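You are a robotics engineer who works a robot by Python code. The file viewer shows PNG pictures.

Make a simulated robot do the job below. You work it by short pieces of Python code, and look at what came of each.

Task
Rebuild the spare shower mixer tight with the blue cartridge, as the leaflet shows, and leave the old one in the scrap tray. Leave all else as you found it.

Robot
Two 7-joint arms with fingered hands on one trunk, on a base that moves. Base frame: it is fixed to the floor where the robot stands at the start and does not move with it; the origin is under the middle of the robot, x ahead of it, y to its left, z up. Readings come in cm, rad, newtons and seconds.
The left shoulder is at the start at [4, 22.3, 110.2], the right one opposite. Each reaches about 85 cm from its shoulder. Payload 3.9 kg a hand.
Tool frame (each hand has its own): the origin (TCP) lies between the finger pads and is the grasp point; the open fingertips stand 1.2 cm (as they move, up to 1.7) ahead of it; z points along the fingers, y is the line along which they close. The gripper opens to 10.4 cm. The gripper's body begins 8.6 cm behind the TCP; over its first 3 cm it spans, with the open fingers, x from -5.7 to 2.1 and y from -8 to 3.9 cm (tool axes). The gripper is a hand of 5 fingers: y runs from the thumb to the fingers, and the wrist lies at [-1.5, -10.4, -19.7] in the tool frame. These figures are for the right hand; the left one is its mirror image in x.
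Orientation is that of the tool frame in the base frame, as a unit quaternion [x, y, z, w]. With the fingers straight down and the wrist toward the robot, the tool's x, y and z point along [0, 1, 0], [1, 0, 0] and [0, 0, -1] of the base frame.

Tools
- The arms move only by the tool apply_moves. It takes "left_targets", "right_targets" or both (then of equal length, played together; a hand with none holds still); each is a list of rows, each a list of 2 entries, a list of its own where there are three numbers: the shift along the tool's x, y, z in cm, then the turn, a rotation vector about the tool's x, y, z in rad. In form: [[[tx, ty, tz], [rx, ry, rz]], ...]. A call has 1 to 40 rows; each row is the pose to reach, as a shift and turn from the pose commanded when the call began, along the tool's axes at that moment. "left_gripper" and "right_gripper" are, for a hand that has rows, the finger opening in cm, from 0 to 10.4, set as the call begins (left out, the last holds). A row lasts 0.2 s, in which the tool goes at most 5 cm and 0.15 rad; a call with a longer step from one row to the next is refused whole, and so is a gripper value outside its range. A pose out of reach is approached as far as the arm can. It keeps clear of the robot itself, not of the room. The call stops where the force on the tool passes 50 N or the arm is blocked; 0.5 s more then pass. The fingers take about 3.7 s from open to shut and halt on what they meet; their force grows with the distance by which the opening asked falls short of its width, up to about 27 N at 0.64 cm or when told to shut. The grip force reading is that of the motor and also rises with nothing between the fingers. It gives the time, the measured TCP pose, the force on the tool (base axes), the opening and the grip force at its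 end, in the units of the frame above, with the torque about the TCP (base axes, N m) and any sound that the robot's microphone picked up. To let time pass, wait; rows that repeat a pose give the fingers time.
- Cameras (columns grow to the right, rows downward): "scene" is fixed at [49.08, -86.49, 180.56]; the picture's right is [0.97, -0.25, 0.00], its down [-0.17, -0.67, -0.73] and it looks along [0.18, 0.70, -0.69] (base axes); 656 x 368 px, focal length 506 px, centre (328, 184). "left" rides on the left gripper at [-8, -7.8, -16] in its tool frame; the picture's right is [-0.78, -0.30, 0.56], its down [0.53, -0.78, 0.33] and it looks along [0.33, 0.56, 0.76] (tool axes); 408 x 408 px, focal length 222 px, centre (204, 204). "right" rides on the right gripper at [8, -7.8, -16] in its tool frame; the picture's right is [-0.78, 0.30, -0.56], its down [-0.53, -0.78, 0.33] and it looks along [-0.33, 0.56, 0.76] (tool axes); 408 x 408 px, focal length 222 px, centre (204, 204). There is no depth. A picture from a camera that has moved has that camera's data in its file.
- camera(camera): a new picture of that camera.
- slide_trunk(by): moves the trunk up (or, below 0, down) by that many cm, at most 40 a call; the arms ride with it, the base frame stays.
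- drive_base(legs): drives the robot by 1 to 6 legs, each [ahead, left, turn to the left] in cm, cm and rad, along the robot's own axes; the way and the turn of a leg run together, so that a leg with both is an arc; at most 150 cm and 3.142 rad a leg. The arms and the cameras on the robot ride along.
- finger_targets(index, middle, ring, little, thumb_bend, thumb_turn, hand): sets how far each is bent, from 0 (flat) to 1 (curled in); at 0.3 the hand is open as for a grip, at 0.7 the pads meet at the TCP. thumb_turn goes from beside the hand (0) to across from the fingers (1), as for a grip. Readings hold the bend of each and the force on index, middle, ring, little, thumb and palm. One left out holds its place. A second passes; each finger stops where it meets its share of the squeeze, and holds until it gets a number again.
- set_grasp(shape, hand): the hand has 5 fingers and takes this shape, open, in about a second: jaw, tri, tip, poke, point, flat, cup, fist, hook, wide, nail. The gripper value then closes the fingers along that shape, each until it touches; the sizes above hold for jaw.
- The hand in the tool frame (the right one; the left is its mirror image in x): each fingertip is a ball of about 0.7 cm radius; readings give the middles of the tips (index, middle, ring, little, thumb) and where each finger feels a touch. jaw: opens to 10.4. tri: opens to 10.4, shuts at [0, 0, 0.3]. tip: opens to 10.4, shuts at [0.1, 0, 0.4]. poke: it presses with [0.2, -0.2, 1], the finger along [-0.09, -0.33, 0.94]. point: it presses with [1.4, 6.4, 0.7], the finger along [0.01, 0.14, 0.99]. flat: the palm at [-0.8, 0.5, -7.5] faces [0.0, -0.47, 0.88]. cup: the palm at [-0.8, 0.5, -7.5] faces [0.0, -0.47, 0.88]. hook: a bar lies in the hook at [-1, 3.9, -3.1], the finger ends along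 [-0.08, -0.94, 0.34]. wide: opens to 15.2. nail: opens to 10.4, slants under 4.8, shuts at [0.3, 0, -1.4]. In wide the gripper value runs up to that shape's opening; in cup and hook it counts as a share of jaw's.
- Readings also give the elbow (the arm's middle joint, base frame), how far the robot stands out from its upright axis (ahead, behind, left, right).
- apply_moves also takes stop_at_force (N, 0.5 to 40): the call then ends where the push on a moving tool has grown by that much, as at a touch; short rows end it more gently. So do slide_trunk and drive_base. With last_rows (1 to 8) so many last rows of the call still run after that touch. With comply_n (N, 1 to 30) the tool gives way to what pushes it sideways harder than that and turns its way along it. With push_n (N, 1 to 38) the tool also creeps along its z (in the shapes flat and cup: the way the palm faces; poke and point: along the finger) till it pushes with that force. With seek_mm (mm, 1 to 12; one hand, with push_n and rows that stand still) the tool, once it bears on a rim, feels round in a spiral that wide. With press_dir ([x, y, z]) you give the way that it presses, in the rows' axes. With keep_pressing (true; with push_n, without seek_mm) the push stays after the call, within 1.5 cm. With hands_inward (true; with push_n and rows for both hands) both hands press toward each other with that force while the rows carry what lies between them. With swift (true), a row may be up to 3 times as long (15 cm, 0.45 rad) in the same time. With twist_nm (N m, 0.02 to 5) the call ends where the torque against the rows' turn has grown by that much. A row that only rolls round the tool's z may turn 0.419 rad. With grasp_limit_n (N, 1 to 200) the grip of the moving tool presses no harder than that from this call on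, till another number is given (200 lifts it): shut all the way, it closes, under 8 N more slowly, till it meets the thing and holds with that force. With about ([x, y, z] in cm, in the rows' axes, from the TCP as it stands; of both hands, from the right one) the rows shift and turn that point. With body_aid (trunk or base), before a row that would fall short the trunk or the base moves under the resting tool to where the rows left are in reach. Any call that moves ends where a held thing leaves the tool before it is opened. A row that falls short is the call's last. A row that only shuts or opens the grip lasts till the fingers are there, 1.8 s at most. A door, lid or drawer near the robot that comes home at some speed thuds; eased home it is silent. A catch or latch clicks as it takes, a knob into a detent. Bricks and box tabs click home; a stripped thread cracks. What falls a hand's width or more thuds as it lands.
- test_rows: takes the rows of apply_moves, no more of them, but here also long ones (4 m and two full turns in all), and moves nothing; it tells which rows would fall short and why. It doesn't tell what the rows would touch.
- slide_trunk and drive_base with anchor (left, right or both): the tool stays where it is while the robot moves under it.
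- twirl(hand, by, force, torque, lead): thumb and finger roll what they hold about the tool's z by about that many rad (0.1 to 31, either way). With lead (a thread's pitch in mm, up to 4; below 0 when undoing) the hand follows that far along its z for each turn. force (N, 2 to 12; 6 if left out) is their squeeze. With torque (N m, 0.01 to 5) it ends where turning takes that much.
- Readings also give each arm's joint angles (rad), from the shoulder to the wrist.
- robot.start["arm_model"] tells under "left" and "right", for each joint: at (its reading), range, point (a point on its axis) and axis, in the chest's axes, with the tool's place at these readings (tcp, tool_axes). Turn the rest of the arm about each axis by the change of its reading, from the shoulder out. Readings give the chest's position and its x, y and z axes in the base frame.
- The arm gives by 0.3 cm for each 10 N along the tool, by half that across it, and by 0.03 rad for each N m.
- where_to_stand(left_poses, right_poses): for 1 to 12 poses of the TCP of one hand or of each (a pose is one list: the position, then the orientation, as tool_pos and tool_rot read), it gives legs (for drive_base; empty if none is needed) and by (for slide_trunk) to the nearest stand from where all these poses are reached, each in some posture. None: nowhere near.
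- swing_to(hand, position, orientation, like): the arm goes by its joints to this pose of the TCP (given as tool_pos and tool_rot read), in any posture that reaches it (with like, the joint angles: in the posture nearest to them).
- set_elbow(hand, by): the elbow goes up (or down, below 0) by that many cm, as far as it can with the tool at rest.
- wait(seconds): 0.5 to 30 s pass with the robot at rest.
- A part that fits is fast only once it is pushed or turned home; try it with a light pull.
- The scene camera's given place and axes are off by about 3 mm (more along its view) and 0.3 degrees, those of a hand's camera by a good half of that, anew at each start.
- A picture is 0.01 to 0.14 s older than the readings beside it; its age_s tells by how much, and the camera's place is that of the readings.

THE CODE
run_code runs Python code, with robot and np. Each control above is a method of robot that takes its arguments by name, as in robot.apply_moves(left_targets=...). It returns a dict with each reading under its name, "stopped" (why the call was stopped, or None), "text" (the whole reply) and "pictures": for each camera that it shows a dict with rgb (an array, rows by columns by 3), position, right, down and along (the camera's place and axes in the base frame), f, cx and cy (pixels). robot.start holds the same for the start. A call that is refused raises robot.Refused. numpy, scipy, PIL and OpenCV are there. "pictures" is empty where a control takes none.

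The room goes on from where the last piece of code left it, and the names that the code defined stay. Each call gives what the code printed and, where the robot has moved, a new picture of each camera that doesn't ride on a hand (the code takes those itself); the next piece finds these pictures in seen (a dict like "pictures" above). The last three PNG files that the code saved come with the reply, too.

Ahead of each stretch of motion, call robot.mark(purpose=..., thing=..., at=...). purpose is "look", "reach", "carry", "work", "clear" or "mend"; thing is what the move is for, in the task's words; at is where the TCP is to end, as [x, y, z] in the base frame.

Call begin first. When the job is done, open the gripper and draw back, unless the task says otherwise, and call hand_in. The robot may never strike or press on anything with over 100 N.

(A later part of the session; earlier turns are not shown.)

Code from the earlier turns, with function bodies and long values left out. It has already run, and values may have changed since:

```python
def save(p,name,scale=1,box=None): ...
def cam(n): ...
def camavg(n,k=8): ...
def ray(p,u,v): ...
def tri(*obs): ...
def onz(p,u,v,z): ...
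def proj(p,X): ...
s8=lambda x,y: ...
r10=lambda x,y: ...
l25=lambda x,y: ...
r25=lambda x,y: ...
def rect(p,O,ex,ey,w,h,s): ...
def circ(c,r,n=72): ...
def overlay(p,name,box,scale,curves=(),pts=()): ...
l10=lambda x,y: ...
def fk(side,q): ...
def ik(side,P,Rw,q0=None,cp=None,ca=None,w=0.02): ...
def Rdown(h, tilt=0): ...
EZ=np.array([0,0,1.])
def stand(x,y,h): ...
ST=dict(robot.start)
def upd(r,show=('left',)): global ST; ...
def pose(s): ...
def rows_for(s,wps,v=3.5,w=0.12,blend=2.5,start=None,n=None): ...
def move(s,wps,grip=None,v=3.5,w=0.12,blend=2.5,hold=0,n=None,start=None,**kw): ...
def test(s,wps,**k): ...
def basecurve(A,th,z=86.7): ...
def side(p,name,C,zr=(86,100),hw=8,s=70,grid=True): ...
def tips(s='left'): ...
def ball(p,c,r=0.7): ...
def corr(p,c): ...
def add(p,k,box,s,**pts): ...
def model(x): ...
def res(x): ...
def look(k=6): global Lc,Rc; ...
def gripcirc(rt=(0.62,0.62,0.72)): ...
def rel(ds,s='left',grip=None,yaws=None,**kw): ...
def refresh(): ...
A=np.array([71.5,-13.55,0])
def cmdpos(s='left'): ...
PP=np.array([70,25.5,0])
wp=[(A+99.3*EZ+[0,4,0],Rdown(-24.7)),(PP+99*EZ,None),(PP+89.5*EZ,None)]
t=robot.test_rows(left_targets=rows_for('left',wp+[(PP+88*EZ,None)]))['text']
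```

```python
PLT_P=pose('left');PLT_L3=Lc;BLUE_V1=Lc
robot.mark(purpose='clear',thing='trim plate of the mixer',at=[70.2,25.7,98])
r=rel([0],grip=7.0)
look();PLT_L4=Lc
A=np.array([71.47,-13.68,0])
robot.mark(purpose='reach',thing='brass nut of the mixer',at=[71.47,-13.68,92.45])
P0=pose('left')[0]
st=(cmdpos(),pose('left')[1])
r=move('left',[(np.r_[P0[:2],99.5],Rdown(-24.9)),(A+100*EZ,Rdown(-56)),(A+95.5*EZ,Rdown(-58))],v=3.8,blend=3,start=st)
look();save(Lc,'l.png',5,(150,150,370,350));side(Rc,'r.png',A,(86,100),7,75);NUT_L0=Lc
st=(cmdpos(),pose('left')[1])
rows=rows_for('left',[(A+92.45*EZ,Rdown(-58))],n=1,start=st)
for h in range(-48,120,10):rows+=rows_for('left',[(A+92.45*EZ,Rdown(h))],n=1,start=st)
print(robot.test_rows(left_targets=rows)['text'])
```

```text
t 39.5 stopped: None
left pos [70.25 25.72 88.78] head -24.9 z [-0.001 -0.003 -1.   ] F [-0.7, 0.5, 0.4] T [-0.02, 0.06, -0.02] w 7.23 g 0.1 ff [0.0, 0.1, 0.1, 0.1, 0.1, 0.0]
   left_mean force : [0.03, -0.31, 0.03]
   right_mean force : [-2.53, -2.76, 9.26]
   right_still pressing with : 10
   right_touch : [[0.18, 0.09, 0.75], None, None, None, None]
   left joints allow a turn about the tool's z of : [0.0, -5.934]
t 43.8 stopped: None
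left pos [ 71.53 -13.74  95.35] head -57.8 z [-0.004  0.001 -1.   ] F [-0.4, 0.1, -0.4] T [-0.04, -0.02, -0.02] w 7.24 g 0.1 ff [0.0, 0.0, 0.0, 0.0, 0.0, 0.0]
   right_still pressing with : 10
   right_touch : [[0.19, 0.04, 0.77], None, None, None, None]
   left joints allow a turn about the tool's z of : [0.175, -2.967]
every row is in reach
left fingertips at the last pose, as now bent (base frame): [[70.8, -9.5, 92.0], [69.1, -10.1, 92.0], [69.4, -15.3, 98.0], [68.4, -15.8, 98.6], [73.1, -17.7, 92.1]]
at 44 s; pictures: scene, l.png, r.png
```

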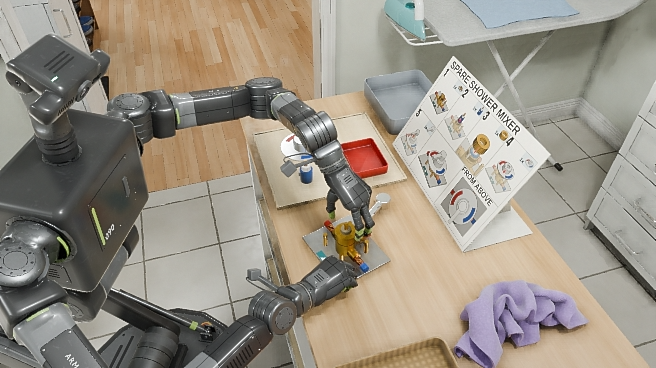

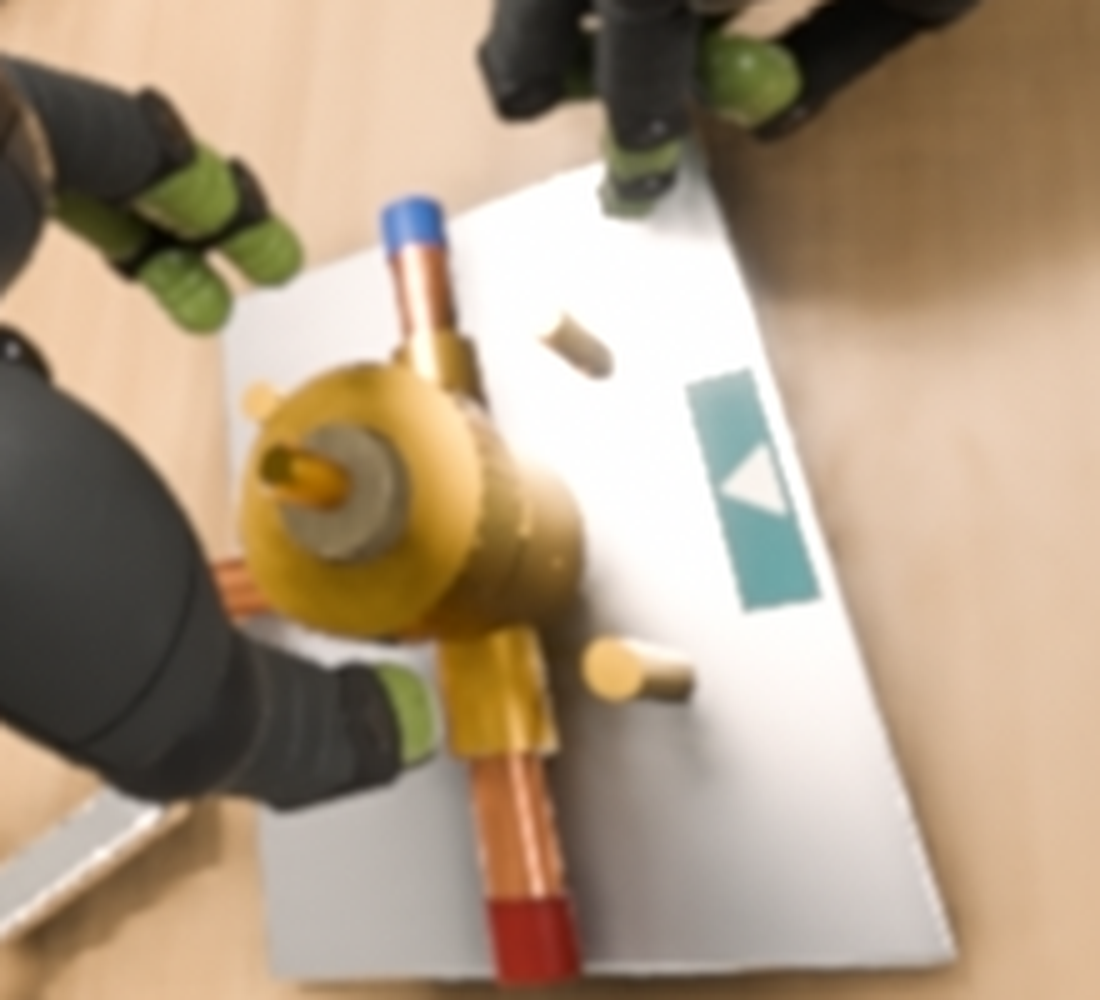

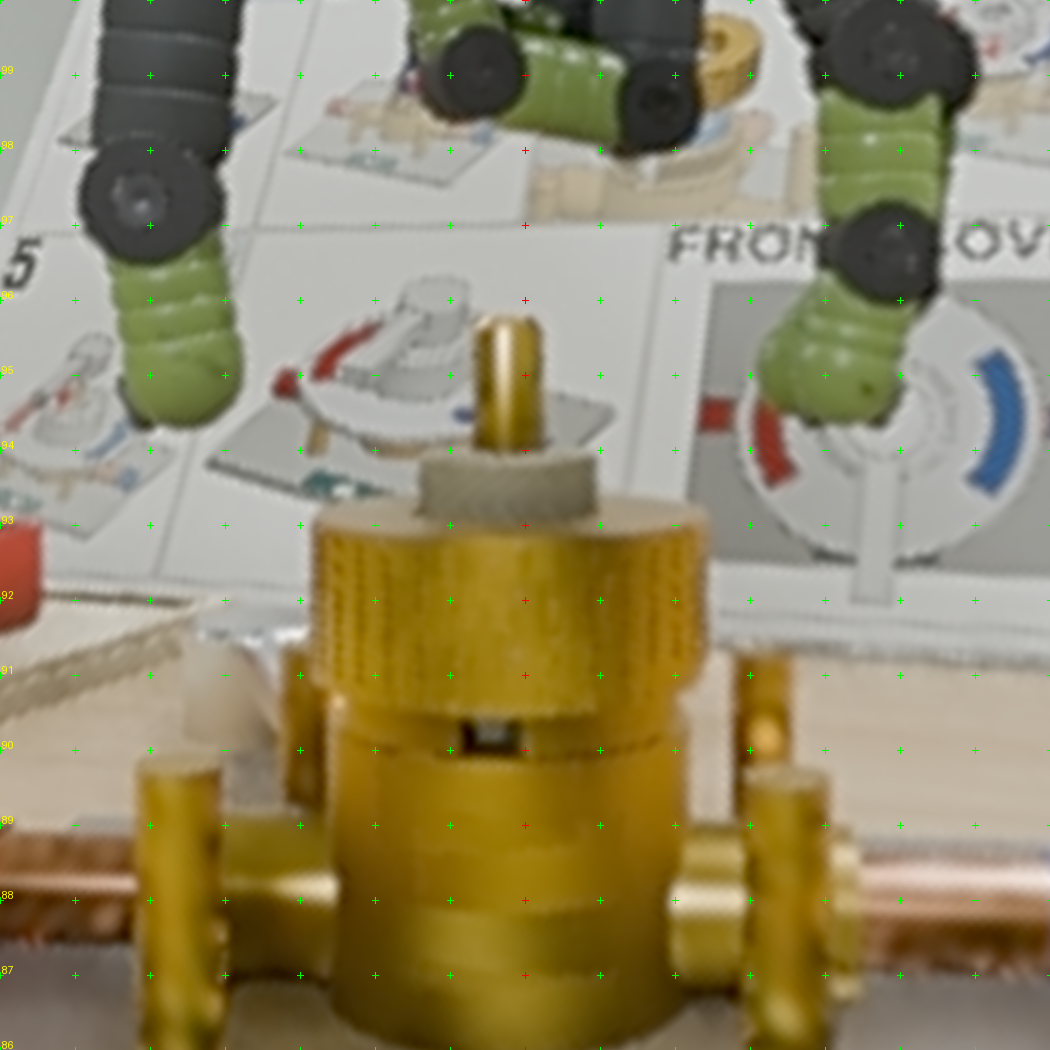

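```python
print('collar',onz(Lc,150+333/5,150+490/5,93.85),'stem top',onz(Lc,150+276/5,150+468/5,95.75))
A=np.array([71.5,-13.57,0]);NUT_R1=Rc
def C():return (cmdpos(),pose('left')[1])
r=move('left',[(A+92.45*EZ,Rdown(-58))],grip=6.0,v=1.5,start=C())
r=rel([0],grip=0,grasp_limit_n=18)
gripcirc()
look();NUT_Lt,NUT_Rt=Lc,Rc;NUT_G=pose('left')
robot.mark(purpose='work',thing='brass nut of the mixer (unscrew)',at=[71.5,-13.57,92.5])
ys=[.03,.06,.09,.12,.16,.2,.25,.3]
r=rel([0]*len(ys),yaws=ys,twist_nm=0.3)
gripcirc()
look();save(Lc,'l.png',5,(150,150,370,350));side(Rc,'r.png',A,(86,100),7,75);side(NUT_Rt,'a.png',A,(86,100),7,75)
```

```text
collar [ 71.477 -13.595  93.85 ] stem top [ 71.473 -13.629  95.75 ]
t 45.0 stopped: None
left pos [ 71.55 -13.58  92.44] head -58.3 z [ 0.002 -0.001 -1.   ] F [-0.2, -0.4, -0.7] T [-0.01, 0.02, -0.02] w 5.88 g 0.2 ff [0.1, 0.0, 0.0, 0.0, 0.0, 0.0]
   right_still pressing with : 10
   right_touch : [[0.26, 0.0, 0.69], None, None, None, None]
   left joints allow a turn about the tool's z of : [0.175, -2.967]
t 46.5 stopped: None
left pos [ 71.54 -13.6   92.44] head -58.3 z [ 0.002 -0.001 -1.   ] F [-0.3, -1.3, 0.2] T [0.04, -0.01, -0.01] w 4.33 g 18.0 ff [8.8, 8.5, 0.0, 0.0, 16.8, 0.0]
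   left_mean force : [0.02, -0.48, -0.17]
   left_touch : [[-0.77, 2.45, 0.4], [0.82, 2.32, 0.43], None, None, [0.02, -2.6, 0.26]]
   right_mean force : [-2.68, -1.16, 10.37]
   right_still pressing with : 10
   right_touch : [[0.19, 0.04, 0.74], None, None, None, None]
   left joints allow a turn about the tool's z of : [0.175, -2.967]
tips [[-0.88, 2.98, 0.39], [0.98, 2.95, 0.39], [0.06, -3.14, 0.32]] centre(tool) [0.003 0.034] r 2.45 base [ 71.561 -13.628  92.09 ]
t 49.0 stopped: None
left pos [ 71.51 -13.66  92.61] head -41.0 z [ 0.005  0.002 -1.   ] F [1.6, -0.5, -4.1] T [0.05, 0.05, -0.03] w 4.2 g 17.8 ff [8.9, 9.3, 0.0, 0.0, 16.8, 0.0]
   left_touch : [[-0.78, 2.37, 0.41], [0.75, 2.39, 0.42], None, None, [0.08, -2.59, 0.25]]
   right_still pressing with : 10
   right_touch : [[0.27, -0.03, 0.72], None, None, None, None]
   left joints allow a turn about the tool's z of : [0.349, -2.793]
tips [[-0.9, 2.78, 0.34], [0.98, 2.95, 0.39], [0.09, -3.1, 0.29]] centre(tool) [0.298 0.011] r 2.4 base [ 71.715 -13.441  92.262]
at 49 s; pictures: scene, l.png, r.png, a.png
```

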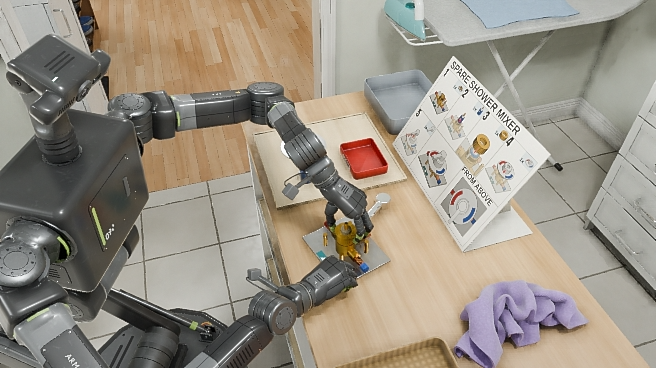

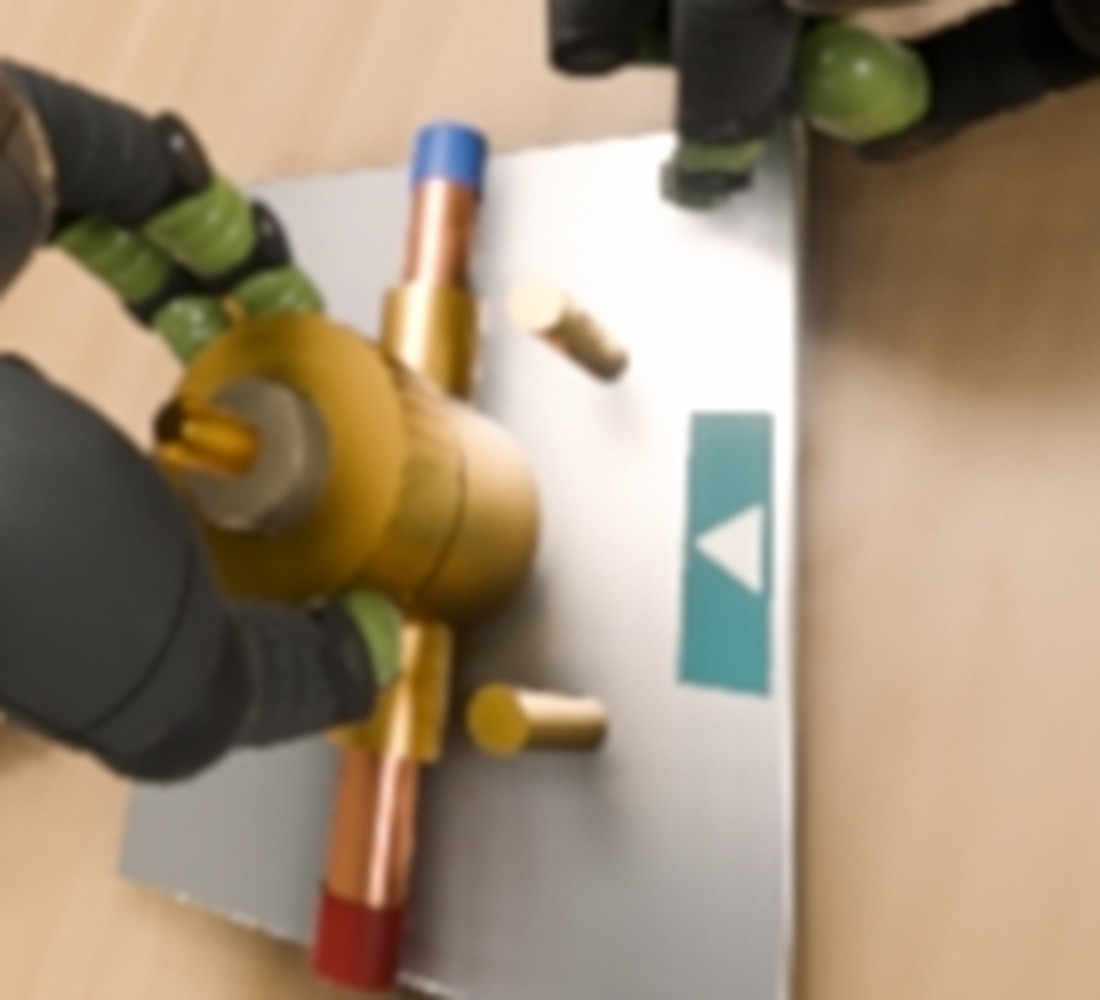

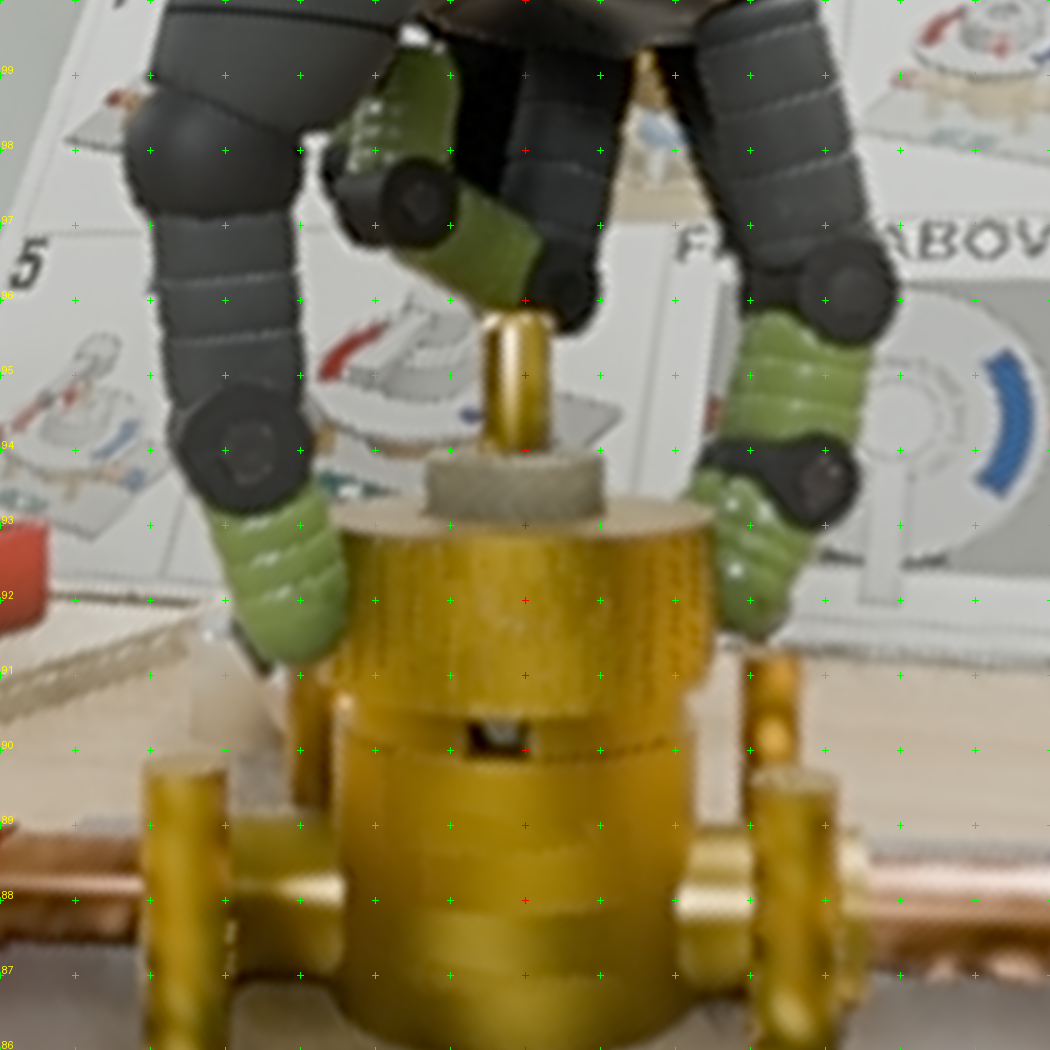

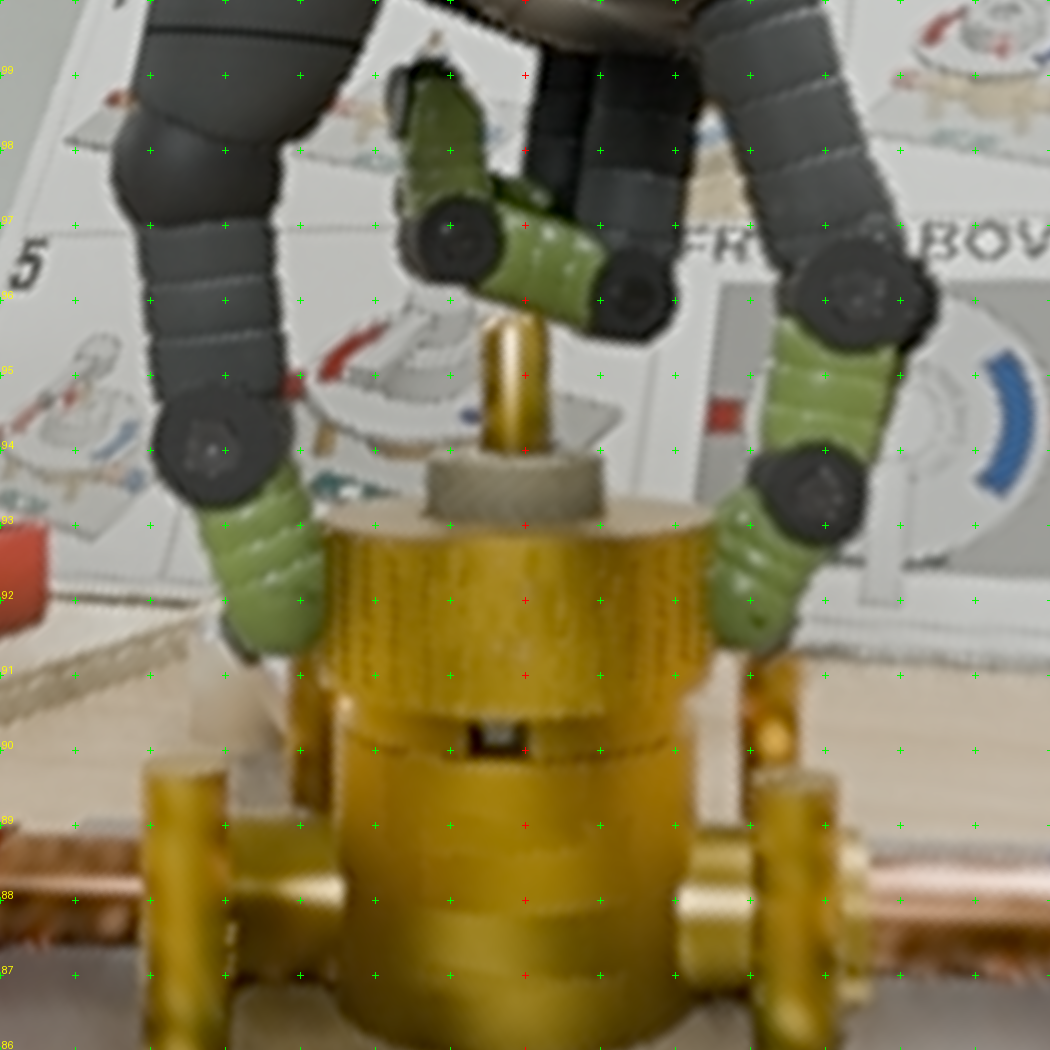

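```python
def head():
    Rm=pose('left')[1];return np.degrees(np.arctan2(Rm[1,1],Rm[0,1]))
def turn_to(h1,z1=None,rate=0.27,pre=0,xy=None,**kw):
    Pc=cmdpos();P,Rm=pose('left');d=np.radians(h1-head())
    n=int(np.ceil(abs(d)/rate))+1;wt=np.ones(n);wt[0]=.5;wt[-1]=.5;s=np.cumsum(wt)/wt.sum()
    D=np.zeros(3)
    if z1 is not None:D[2]=z1-Pc[2]
    if xy is not None:D[:2]=np.array(xy[:2])-Pc[:2]
    rows=[[[0,0,0],[0,0,0]]]*pre+[[(Rm.T@D*k).tolist(),[0,0,-d*k]] for k in s]
    r=upd(robot.apply_moves(left_targets=rows,**kw));print('cmd',cmdpos());return r
print(cmdpos())
r=turn_to(95,92.5,twist_nm=0.3)
gripcirc();print(ST['left_joint angles'],ST['left_elbow'],ST['chest position'],ST['right_wrist_force'],ST['right_tool_pos'])
look();save(Lc,'l.png',5,(150,150,370,350));side(Rc,'r.png',A,(86,100),7,75)
```

```text
[ 71.547 -13.592  92.366]
t 51.4 stopped: None
left pos [ 71.51 -13.63  92.43] head 94.7 z [ 0.006  0.004 -1.   ] F [0.9, 0.7, -2.0] T [0.1, -0.05, -0.03] w 4.15 g 18.1 ff [8.9, 9.0, 0.0, 0.1, 17.3, 0.0]
   left_touch : [[-0.78, 2.27, 0.38], [0.8, 2.5, 0.32], None, None, [-0.06, -2.54, 0.36]]
   right_still pressing with : 10
   right_touch : [[0.24, 0.07, 0.8], None, None, None, None]
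   left joints allow a turn about the tool's z of : [2.793, -0.349]
cmd [ 71.546 -13.588  92.592]
tips [[-0.91, 2.95, 0.38], [0.98, 2.95, 0.39], [-0.07, -3.13, 0.33]] centre(tool) [0.035 0.034] r 2.45 base [ 71.474 -13.598  92.08 ]
[1.892, -0.002, -2.032, 0.827, -1.316, 2.007, -0.358] [57.19, 2.94, 116.47] [15.7, -1.4, 110.63] [-2.4, -1.0, 9.6] [68.27, -22.3, 87.28]
at 51 s; pictures: scene, l.png, r.png
```

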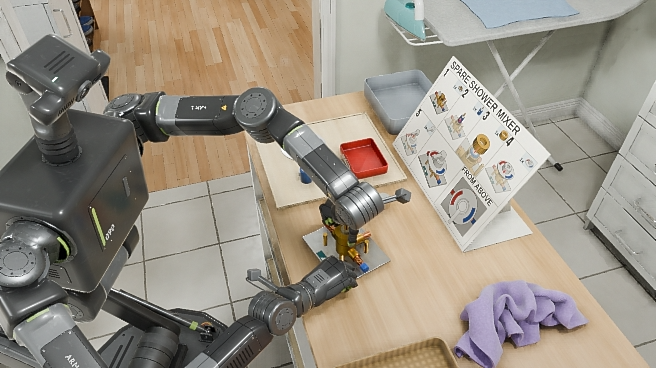

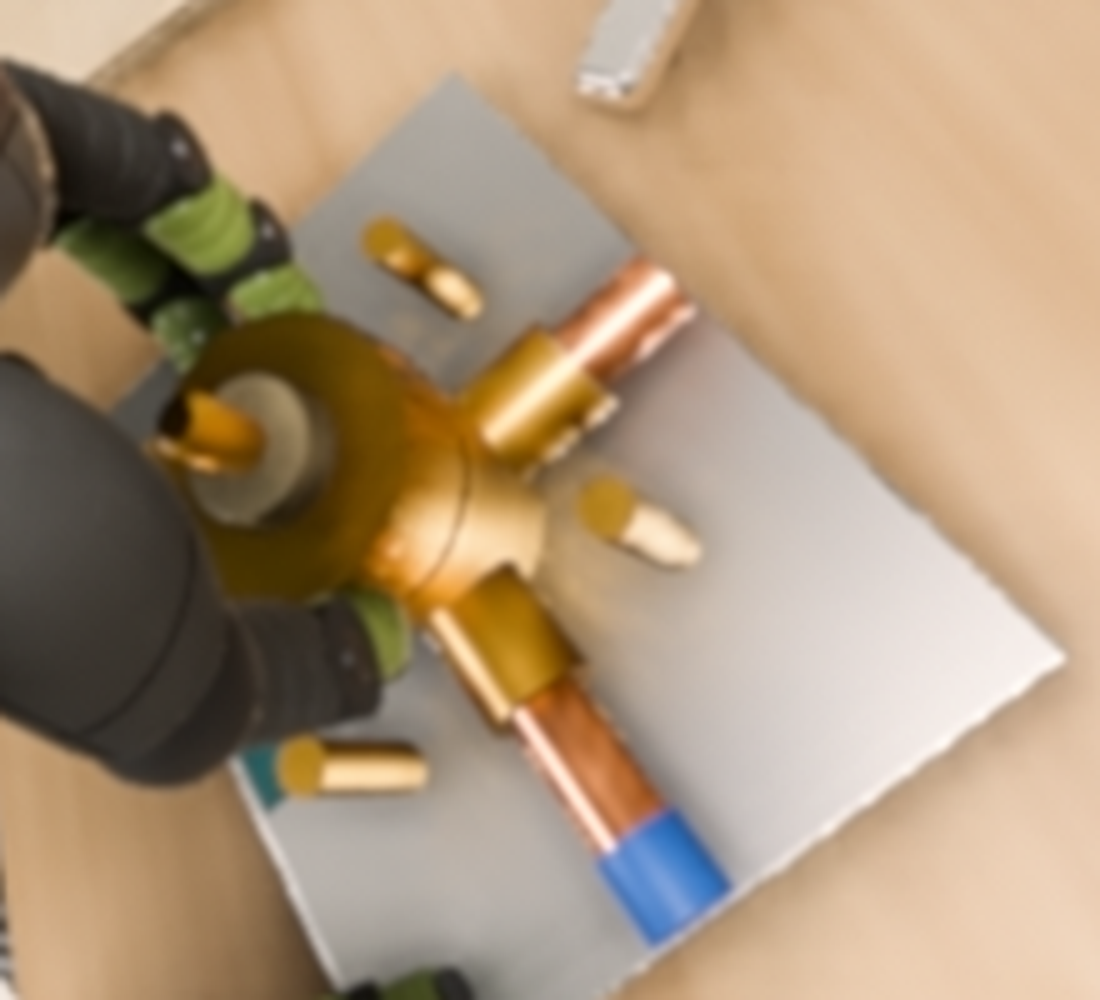

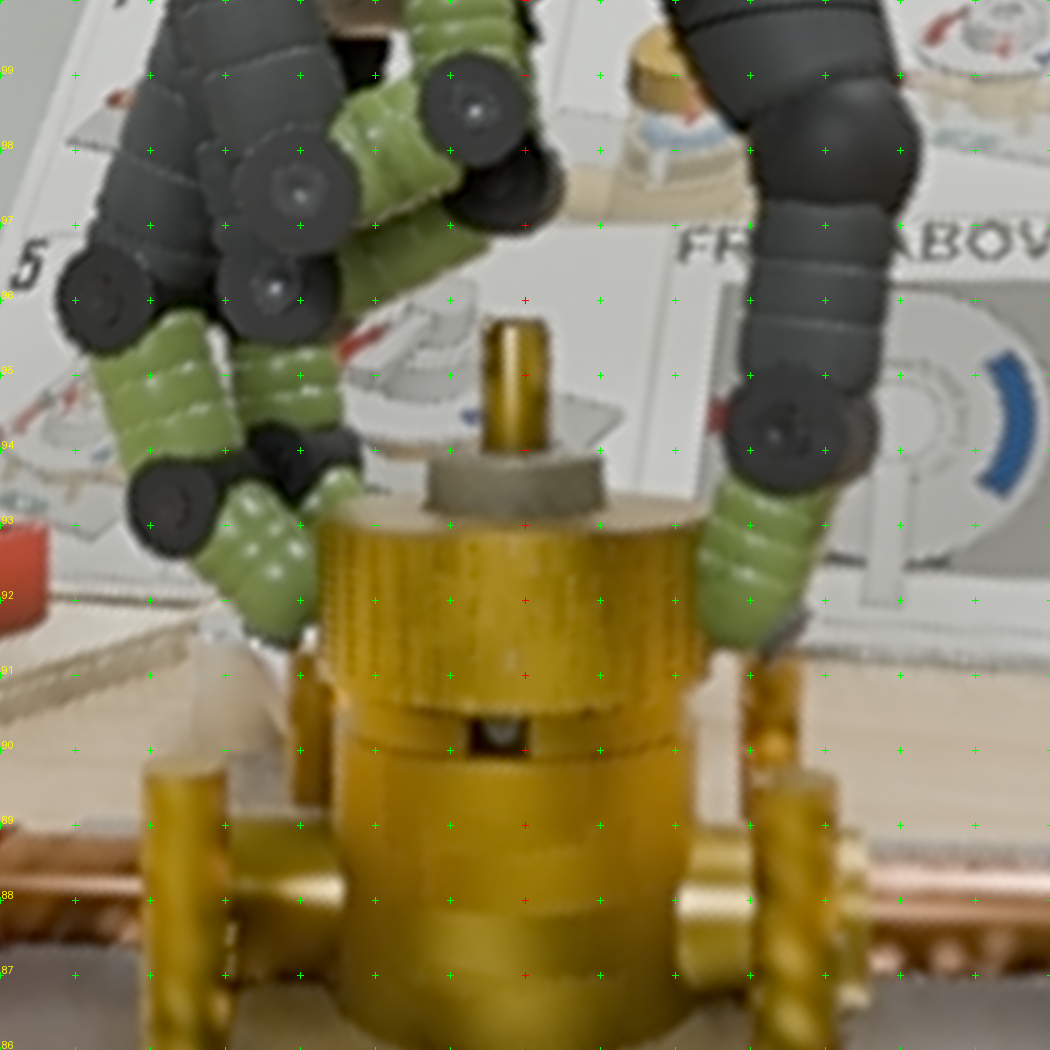

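```python
def shiftz(pa,pb,xr,zr,mx=0.9):
    d=A[:2]-np.array(pa['position'][:2]);d/=np.linalg.norm(d);ex=np.array([d[1],-d[0],0])
    def patch(p,dz):
        q=dict(pa);q['rgb']=p['rgb']
        a=rect(q,A+ex*xr[0]+EZ*(zr[1]+dz),ex,-EZ,xr[1]-xr[0],zr[1]-zr[0],50).astype(float).mean(1)
        g=np.diff(a,axis=0);return g/np.linalg.norm(g)
    a=patch(pa,0);ds=np.arange(-.2,mx,.005);sc=[(a*patch(pb,x)).sum() for x in ds]
    from scipy.ndimage import gaussian_filter1d
    sc=gaussian_filter1d(sc,3);return round(float(ds[np.argmax(sc)]),3)
def nutrise(p):
    a=shiftz(NUT_Rt,p,(-.9,.7),(92.65,93.05));b=shiftz(NUT_Rt,p,(-.6,-.1),(89.7,90.08),.2);c=shiftz(NUT_Rt,p,(-.6,-.1),(90.25,90.65))
    print('nut top edge',a,'slot bottom (fixed)',b,'nut lower edge',c);return a-b
nutrise(Rc)
TOT=153.0
def unstroke(z0,h0=-56,h1=92):
    global TOT
    turn_to(h0,z0,rate=0.38,pre=3,left_gripper=6.0,xy=A)
    rel([0],grip=0);a=head()
    P,Rm=pose('left');d=np.radians(h1-a);n=10;wt=np.ones(n);wt[0]=wt[-1]=.5;s=np.cumsum(wt)/wt.sum()
    zs=0.07*s+np.r_[np.zeros(n-3),.06,.14,.22]
    rows=[[(Rm.T@EZ*z).tolist(),[0,0,-d*k]] for k,z in zip(s,zs)]
    upd(robot.apply_moves(left_targets=rows,twist_nm=0.3));TOT+=head()-a;print('total',TOT,'cmd',cmdpos())
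    look();return nutrise(Rc)
unstroke(92.45)
save(Lc,'l.png',5,(150,150,370,350));side(Rc,'r.png',A,(86,100),7,75)
```

```text
nut top edge 0.085 slot bottom (fixed) 0.02 nut lower edge 0.1
t 54.9 stopped: None
left pos [ 71.46 -13.61  92.47] head -56.0 z [ 0.001 -0.004 -1.   ] F [-0.7, -0.6, 0.0] T [-0.01, -0.03, -0.01] w 6.16 g 0.1 ff [0.0, 0.0, 0.0, 0.0, 0.0, 0.0]
   right_still pressing with : 10
   right_touch : [[0.24, 0.0, 0.73], None, None, None, None]
   left joints allow a turn about the tool's z of : [0.175, -2.967]
cmd [ 71.45  -13.544  92.426]
t 56.6 stopped: None
left pos [ 71.53 -13.65  92.43] head -55.8 z [ 0.004 -0.001 -1.   ] F [0.5, -1.1, 0.4] T [0.04, 0.01, -0.02] w 4.27 g 18.0 ff [9.0, 9.1, 0.1, 0.0, 16.7, 0.0]
   left_mean force : [0.51, -0.76, -0.01]
   left_touch : [[-0.65, 2.36, 0.47], [0.71, 2.54, 0.42], None, None, [0.08, -2.66, 0.27]]
   right_mean force : [-2.32, -1.1, 10.37]
   right_still pressing with : 10
   right_touch : [[0.23, -0.02, 0.76], None, None, None, None]
   left joints allow a turn about the tool's z of : [0.175, -2.967]
t 59.0 stopped: None
left pos [ 71.37 -13.67  92.54] head 92.2 z [-0.     0.006 -1.   ] F [4.5, -0.9, -5.2] T [-0.03, 0.01, -0.02] w 4.18 g 18.0 ff [9.5, 8.0, 0.1, 0.1, 17.4, 0.1]
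   left_touch : [[-0.73, 2.44, 0.38], [0.65, 2.42, 0.42], None, None, [-0.1, -2.64, 0.32]]
   right_still pressing with : 10
   right_touch : [[0.18, -0.08, 0.61], None, None, None, None]
   left joints allow a turn about the tool's z of : [2.793, -0.349]
total 300.98867213040944 cmd [ 71.469 -13.583  92.672]
nut top edge 0.135 slot bottom (fixed) -0.015 nut lower edge 0.15
at 59 s; pictures: scene, l.png, r.png
```

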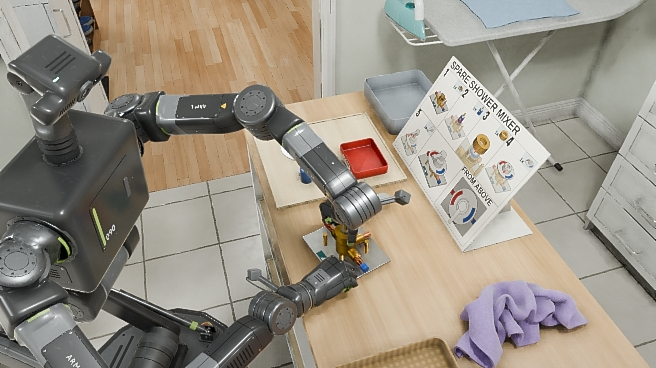

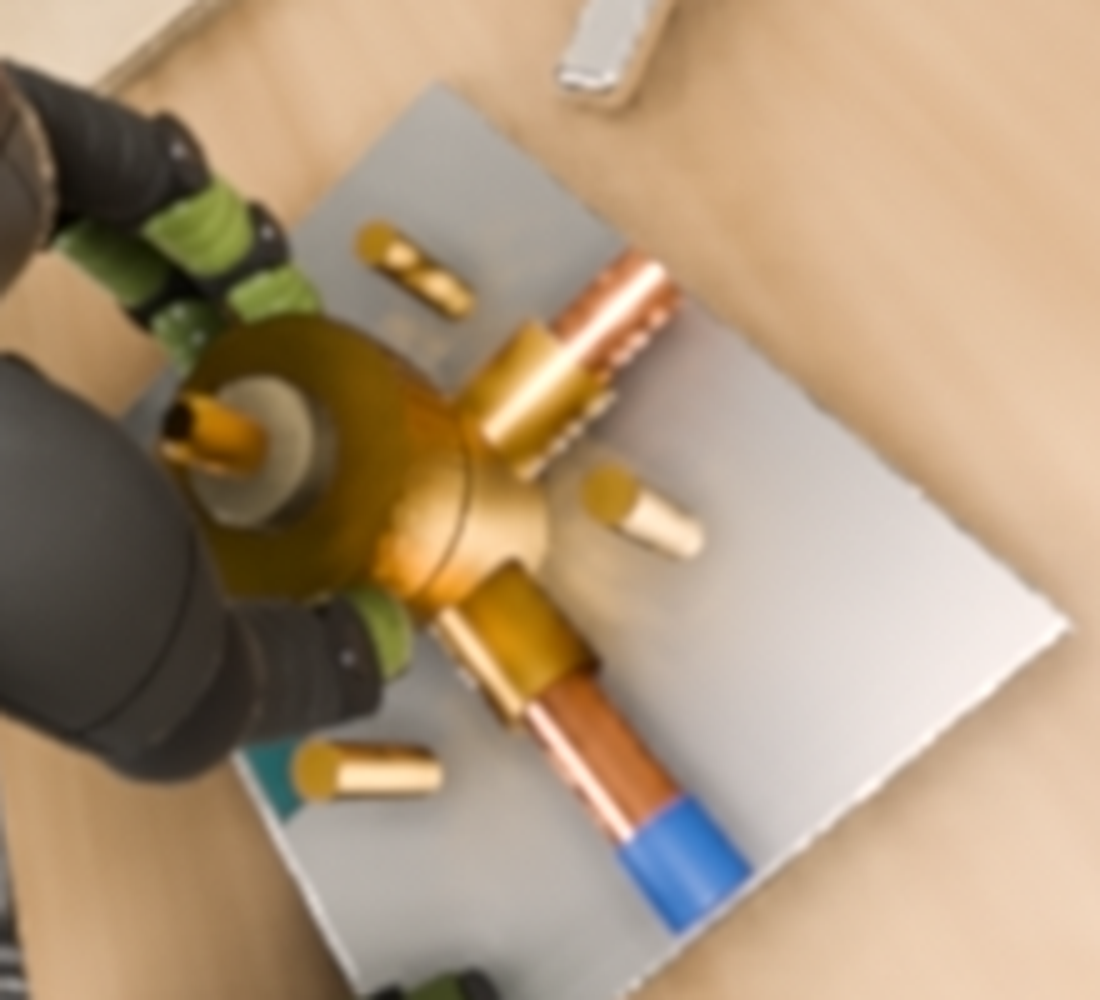

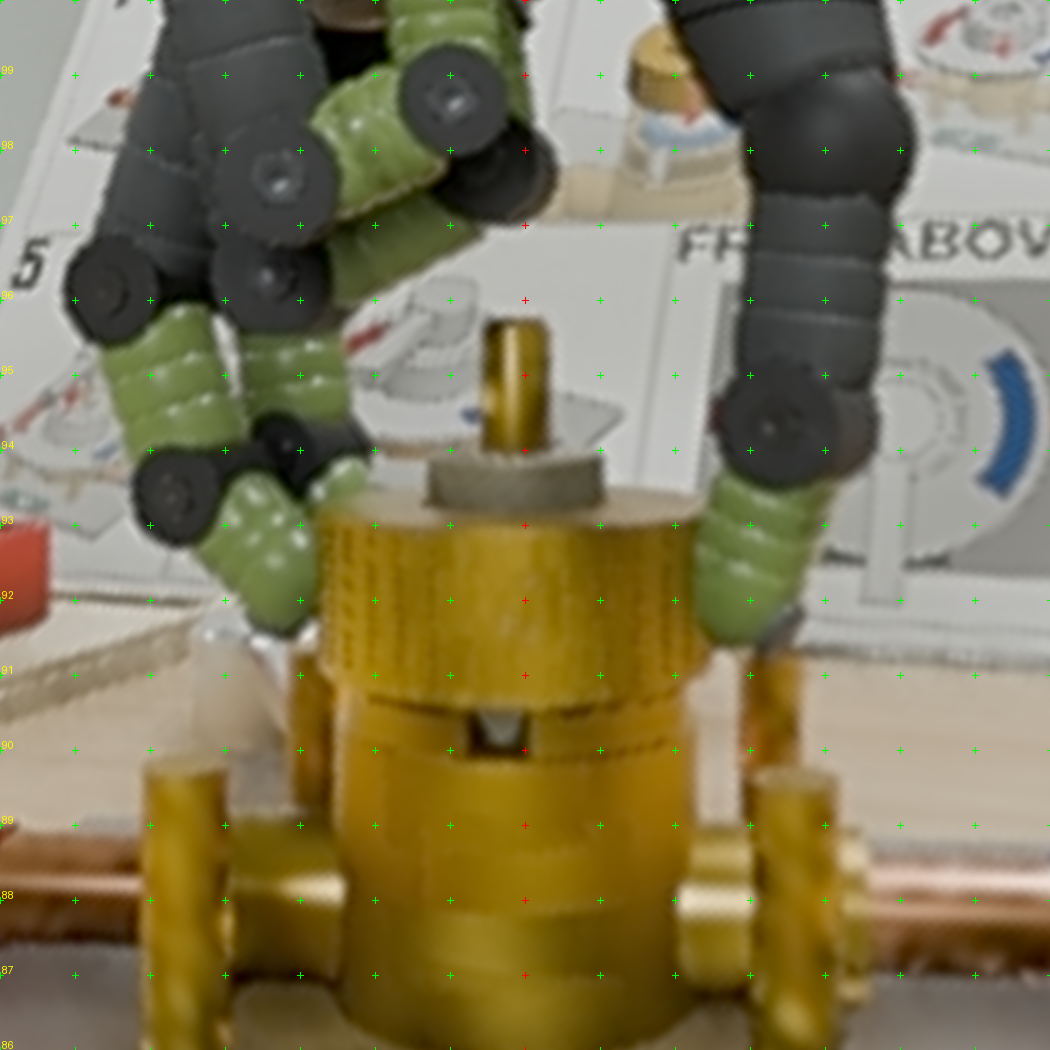

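```python
A=np.array([71.52,-13.59,0])
for k in range(3):
    h=unstroke(92.45+TOT/360*0.15)
    exp=TOT/360*0.15*1.125;print('rise',h,'expected',exp,'Fz',ST['left_wrist_force'][2]);print()
    if h>exp+0.06 or h<exp-0.06 or ST['left_wrist_force'][2]>-2.5 or ST['stopped']:break
save(Lc,'l.png',5,(150,150,370,350));side(Rc,'r.png',A,(86,100),7,75)
```

```text
t 64.0 stopped: None
left pos [ 71.49 -13.65  92.55] head -56.0 z [ 0.009 -0.003 -1.   ] F [0.3, -0.8, -0.4] T [0.03, 0.0, -0.02] w 6.04 g 0.0 ff [0.1, 0.0, 0.1, 0.1, 0.1, 0.0]
   right_still pressing with : 10
   right_touch : [[0.28, 0.03, 0.7], None, None, None, None]
   left joints allow a turn about the tool's z of : [0.175, -2.967]
cmd [ 71.532 -13.624  92.602]
t 65.5 stopped: None
left pos [ 71.45 -13.65  92.55] head -56.4 z [ 0.009 -0.002 -1.   ] F [0.4, -1.9, -0.3] T [-0.04, 0.0, -0.01] w 4.33 g 18.0 ff [8.9, 9.0, 0.0, 0.1, 15.7, 0.0]
   left_mean force : [0.39, -0.62, 0.31]
   left_touch : [[-0.87, 2.58, 0.37], [0.68, 2.53, 0.36], None, None, [0.02, -2.47, 0.31]]
   right_mean force : [-2.43, -1.05, 10.32]
   right_still pressing with : 10
   right_touch : [[0.25, 0.05, 0.72], None, None, None, None]
   left joints allow a turn about the tool's z of : [0.175, -2.967]
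t 67.9 stopped: None
left pos [ 71.62 -13.74  92.63] head 92.4 z [ 0.  0. -1.] F [-1.3, 0.0, -4.8] T [0.03, -0.03, -0.04] w 4.12 g 18.3 ff [8.6, 9.4, 0.0, 0.0, 16.6, 0.1]
   left_touch : [[-0.81, 2.52, 0.42], [0.71, 2.5, 0.36], None, None, [-0.07, -2.54, 0.3]]
   right_still pressing with : 10
   right_touch : [[0.17, 0.15, 0.68], None, None, None, None]
   left joints allow a turn about the tool's z of : [2.793, -0.349]
total 449.78878995855143 cmd [ 71.499 -13.593  92.902]
nut top edge 0.2 slot bottom (fixed) 0.0 nut lower edge 0.235
rise 0.2 expected 0.21083849529307097 Fz -4.8

t 71.8 stopped: None
left pos [ 71.62 -13.58  92.57] head -56.4 z [ 0.009 -0.003 -1.   ] F [-0.1, -0.7, 0.1] T [-0.02, 0.0, 0.01] w 6.21 g 0.0 ff [0.0, 0.0, 0.0, 0.0, 0.0, 0.0]
   right_still pressing with : 10
   right_touch : [[0.19, 0.06, 0.7], None, None, None, None]
   left joints allow a turn about the tool's z of : [0.175, -2.967]
cmd [ 71.562 -13.625  92.674]
t 73.3 stopped: None
left pos [ 71.7  -13.46  92.55] head -55.9 z [ 0.004 -0.001 -1.   ] F [1.4, -1.5, -0.7] T [-0.01, -0.01, 0.0] w 4.26 g 18.2 ff [9.0, 9.8, 0.0, 0.0, 16.5, 0.1]
   left_mean force : [0.48, -0.64, 0.03]
   left_touch : [[-0.77, 2.46, 0.39], [0.72, 2.42, 0.43], None, None, [0.04, -2.56, 0.29]]
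   right_mean force : [-2.28, -1.3, 10.24]
   right_still pressing with : 10
   right_touch : [[0.22, 0.07, 0.73], None, None, None, None]
   left joints allow a turn about the tool's z of : [0.175, -2.967]
t 75.8 stopped: None
left pos [ 71.5  -13.52  92.62] head 91.8 z [-0.002  0.002 -1.   ] F [-2.2, 0.6, -7.1] T [0.0, 0.02, -0.05] w 4.14 g 17.7 ff [8.9, 9.4, 0.0, 0.0, 15.9, 0.0]
   left_touch : [[-0.83, 2.33, 0.4], [0.74, 2.44, 0.38], None, None, [0.05, -2.56, 0.32]]
   right_still pressing with : 10
   right_touch : [[0.19, 0.07, 0.71], None, None, None, None]
   left joints allow a turn about the tool's z of : [2.793, -0.349]
total 597.5431999278776 cmd [ 71.532 -13.588  92.869]
nut top edge 0.27 slot bottom (fixed) -0.005 nut lower edge 0.31
rise 0.275 expected 0.2800983749661926 Fz -7.1

t 79.8 stopped: None
left pos [ 71.53 -13.57  92.71] head -56.2 z [ 0.009 -0.008 -1.   ] F [0.0, 1.5, 0.0] T [0.04, 0.02, 0.02] w 6.07 g 0.0 ff [0.0, 0.0, 0.0, 0.0, 0.1, 0.0]
   right_still pressing with : 10
   right_touch : [[0.22, 0.0, 0.7], None, None, None, None]
   left joints allow a turn about the tool's z of : [0.175, -2.967]
cmd [ 71.551 -13.613  92.816]
t 81.3 stopped: None
left pos [ 71.53 -13.58  92.68] head -56.0 z [ 0.007 -0.008 -1.   ] F [0.1, -1.1, 0.2] T [0.0, -0.02, -0.02] w 4.18 g 18.1 ff [8.7, 9.0, 0.1, 0.0, 17.2, 0.0]
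   left_mean force : [0.49, -0.46, -0.24]
   left_touch : [[-0.7, 2.46, 0.36], [0.79, 2.37, 0.37], None, None, [-0.11, -2.57, 0.35]]
   right_mean force : [-2.25, -1.0, 10.26]
   right_still pressing with : 10
   right_touch : [[0.19, 0.11, 0.73], None, None, None, None]
   left joints allow a turn about the tool's z of : [0.175, -2.967]
t 83.7 stopped: None
left pos [ 71.59 -13.51  92.93] head 92.2 z [ 0.002  0.002 -1.   ] F [-1.5, 1.3, -8.3] T [0.06, 0.03, -0.03] w 4.12 g 18.2 ff [8.3, 9.5, 0.0, 0.1, 16.5, 0.0]
   left_touch : [[-0.66, 2.51, 0.37], [0.85, 2.4, 0.37], None, None, [-0.01, -2.57, 0.3]]
   right_still pressing with : 10
   right_touch : [[0.24, 0.09, 0.67], None, None, None, None]
   left joints allow a turn about the tool's z of : [2.793, -0.349]
total 745.751105298621 cmd [ 71.497 -13.575  93.054]
nut top edge 0.34 slot bottom (fixed) -0.005 nut lower edge 0.385
rise 0.34500000000000003 expected 0.34957083060872857 Fz -8.3
at 84 s; pictures: scene, l.png, r.png
```

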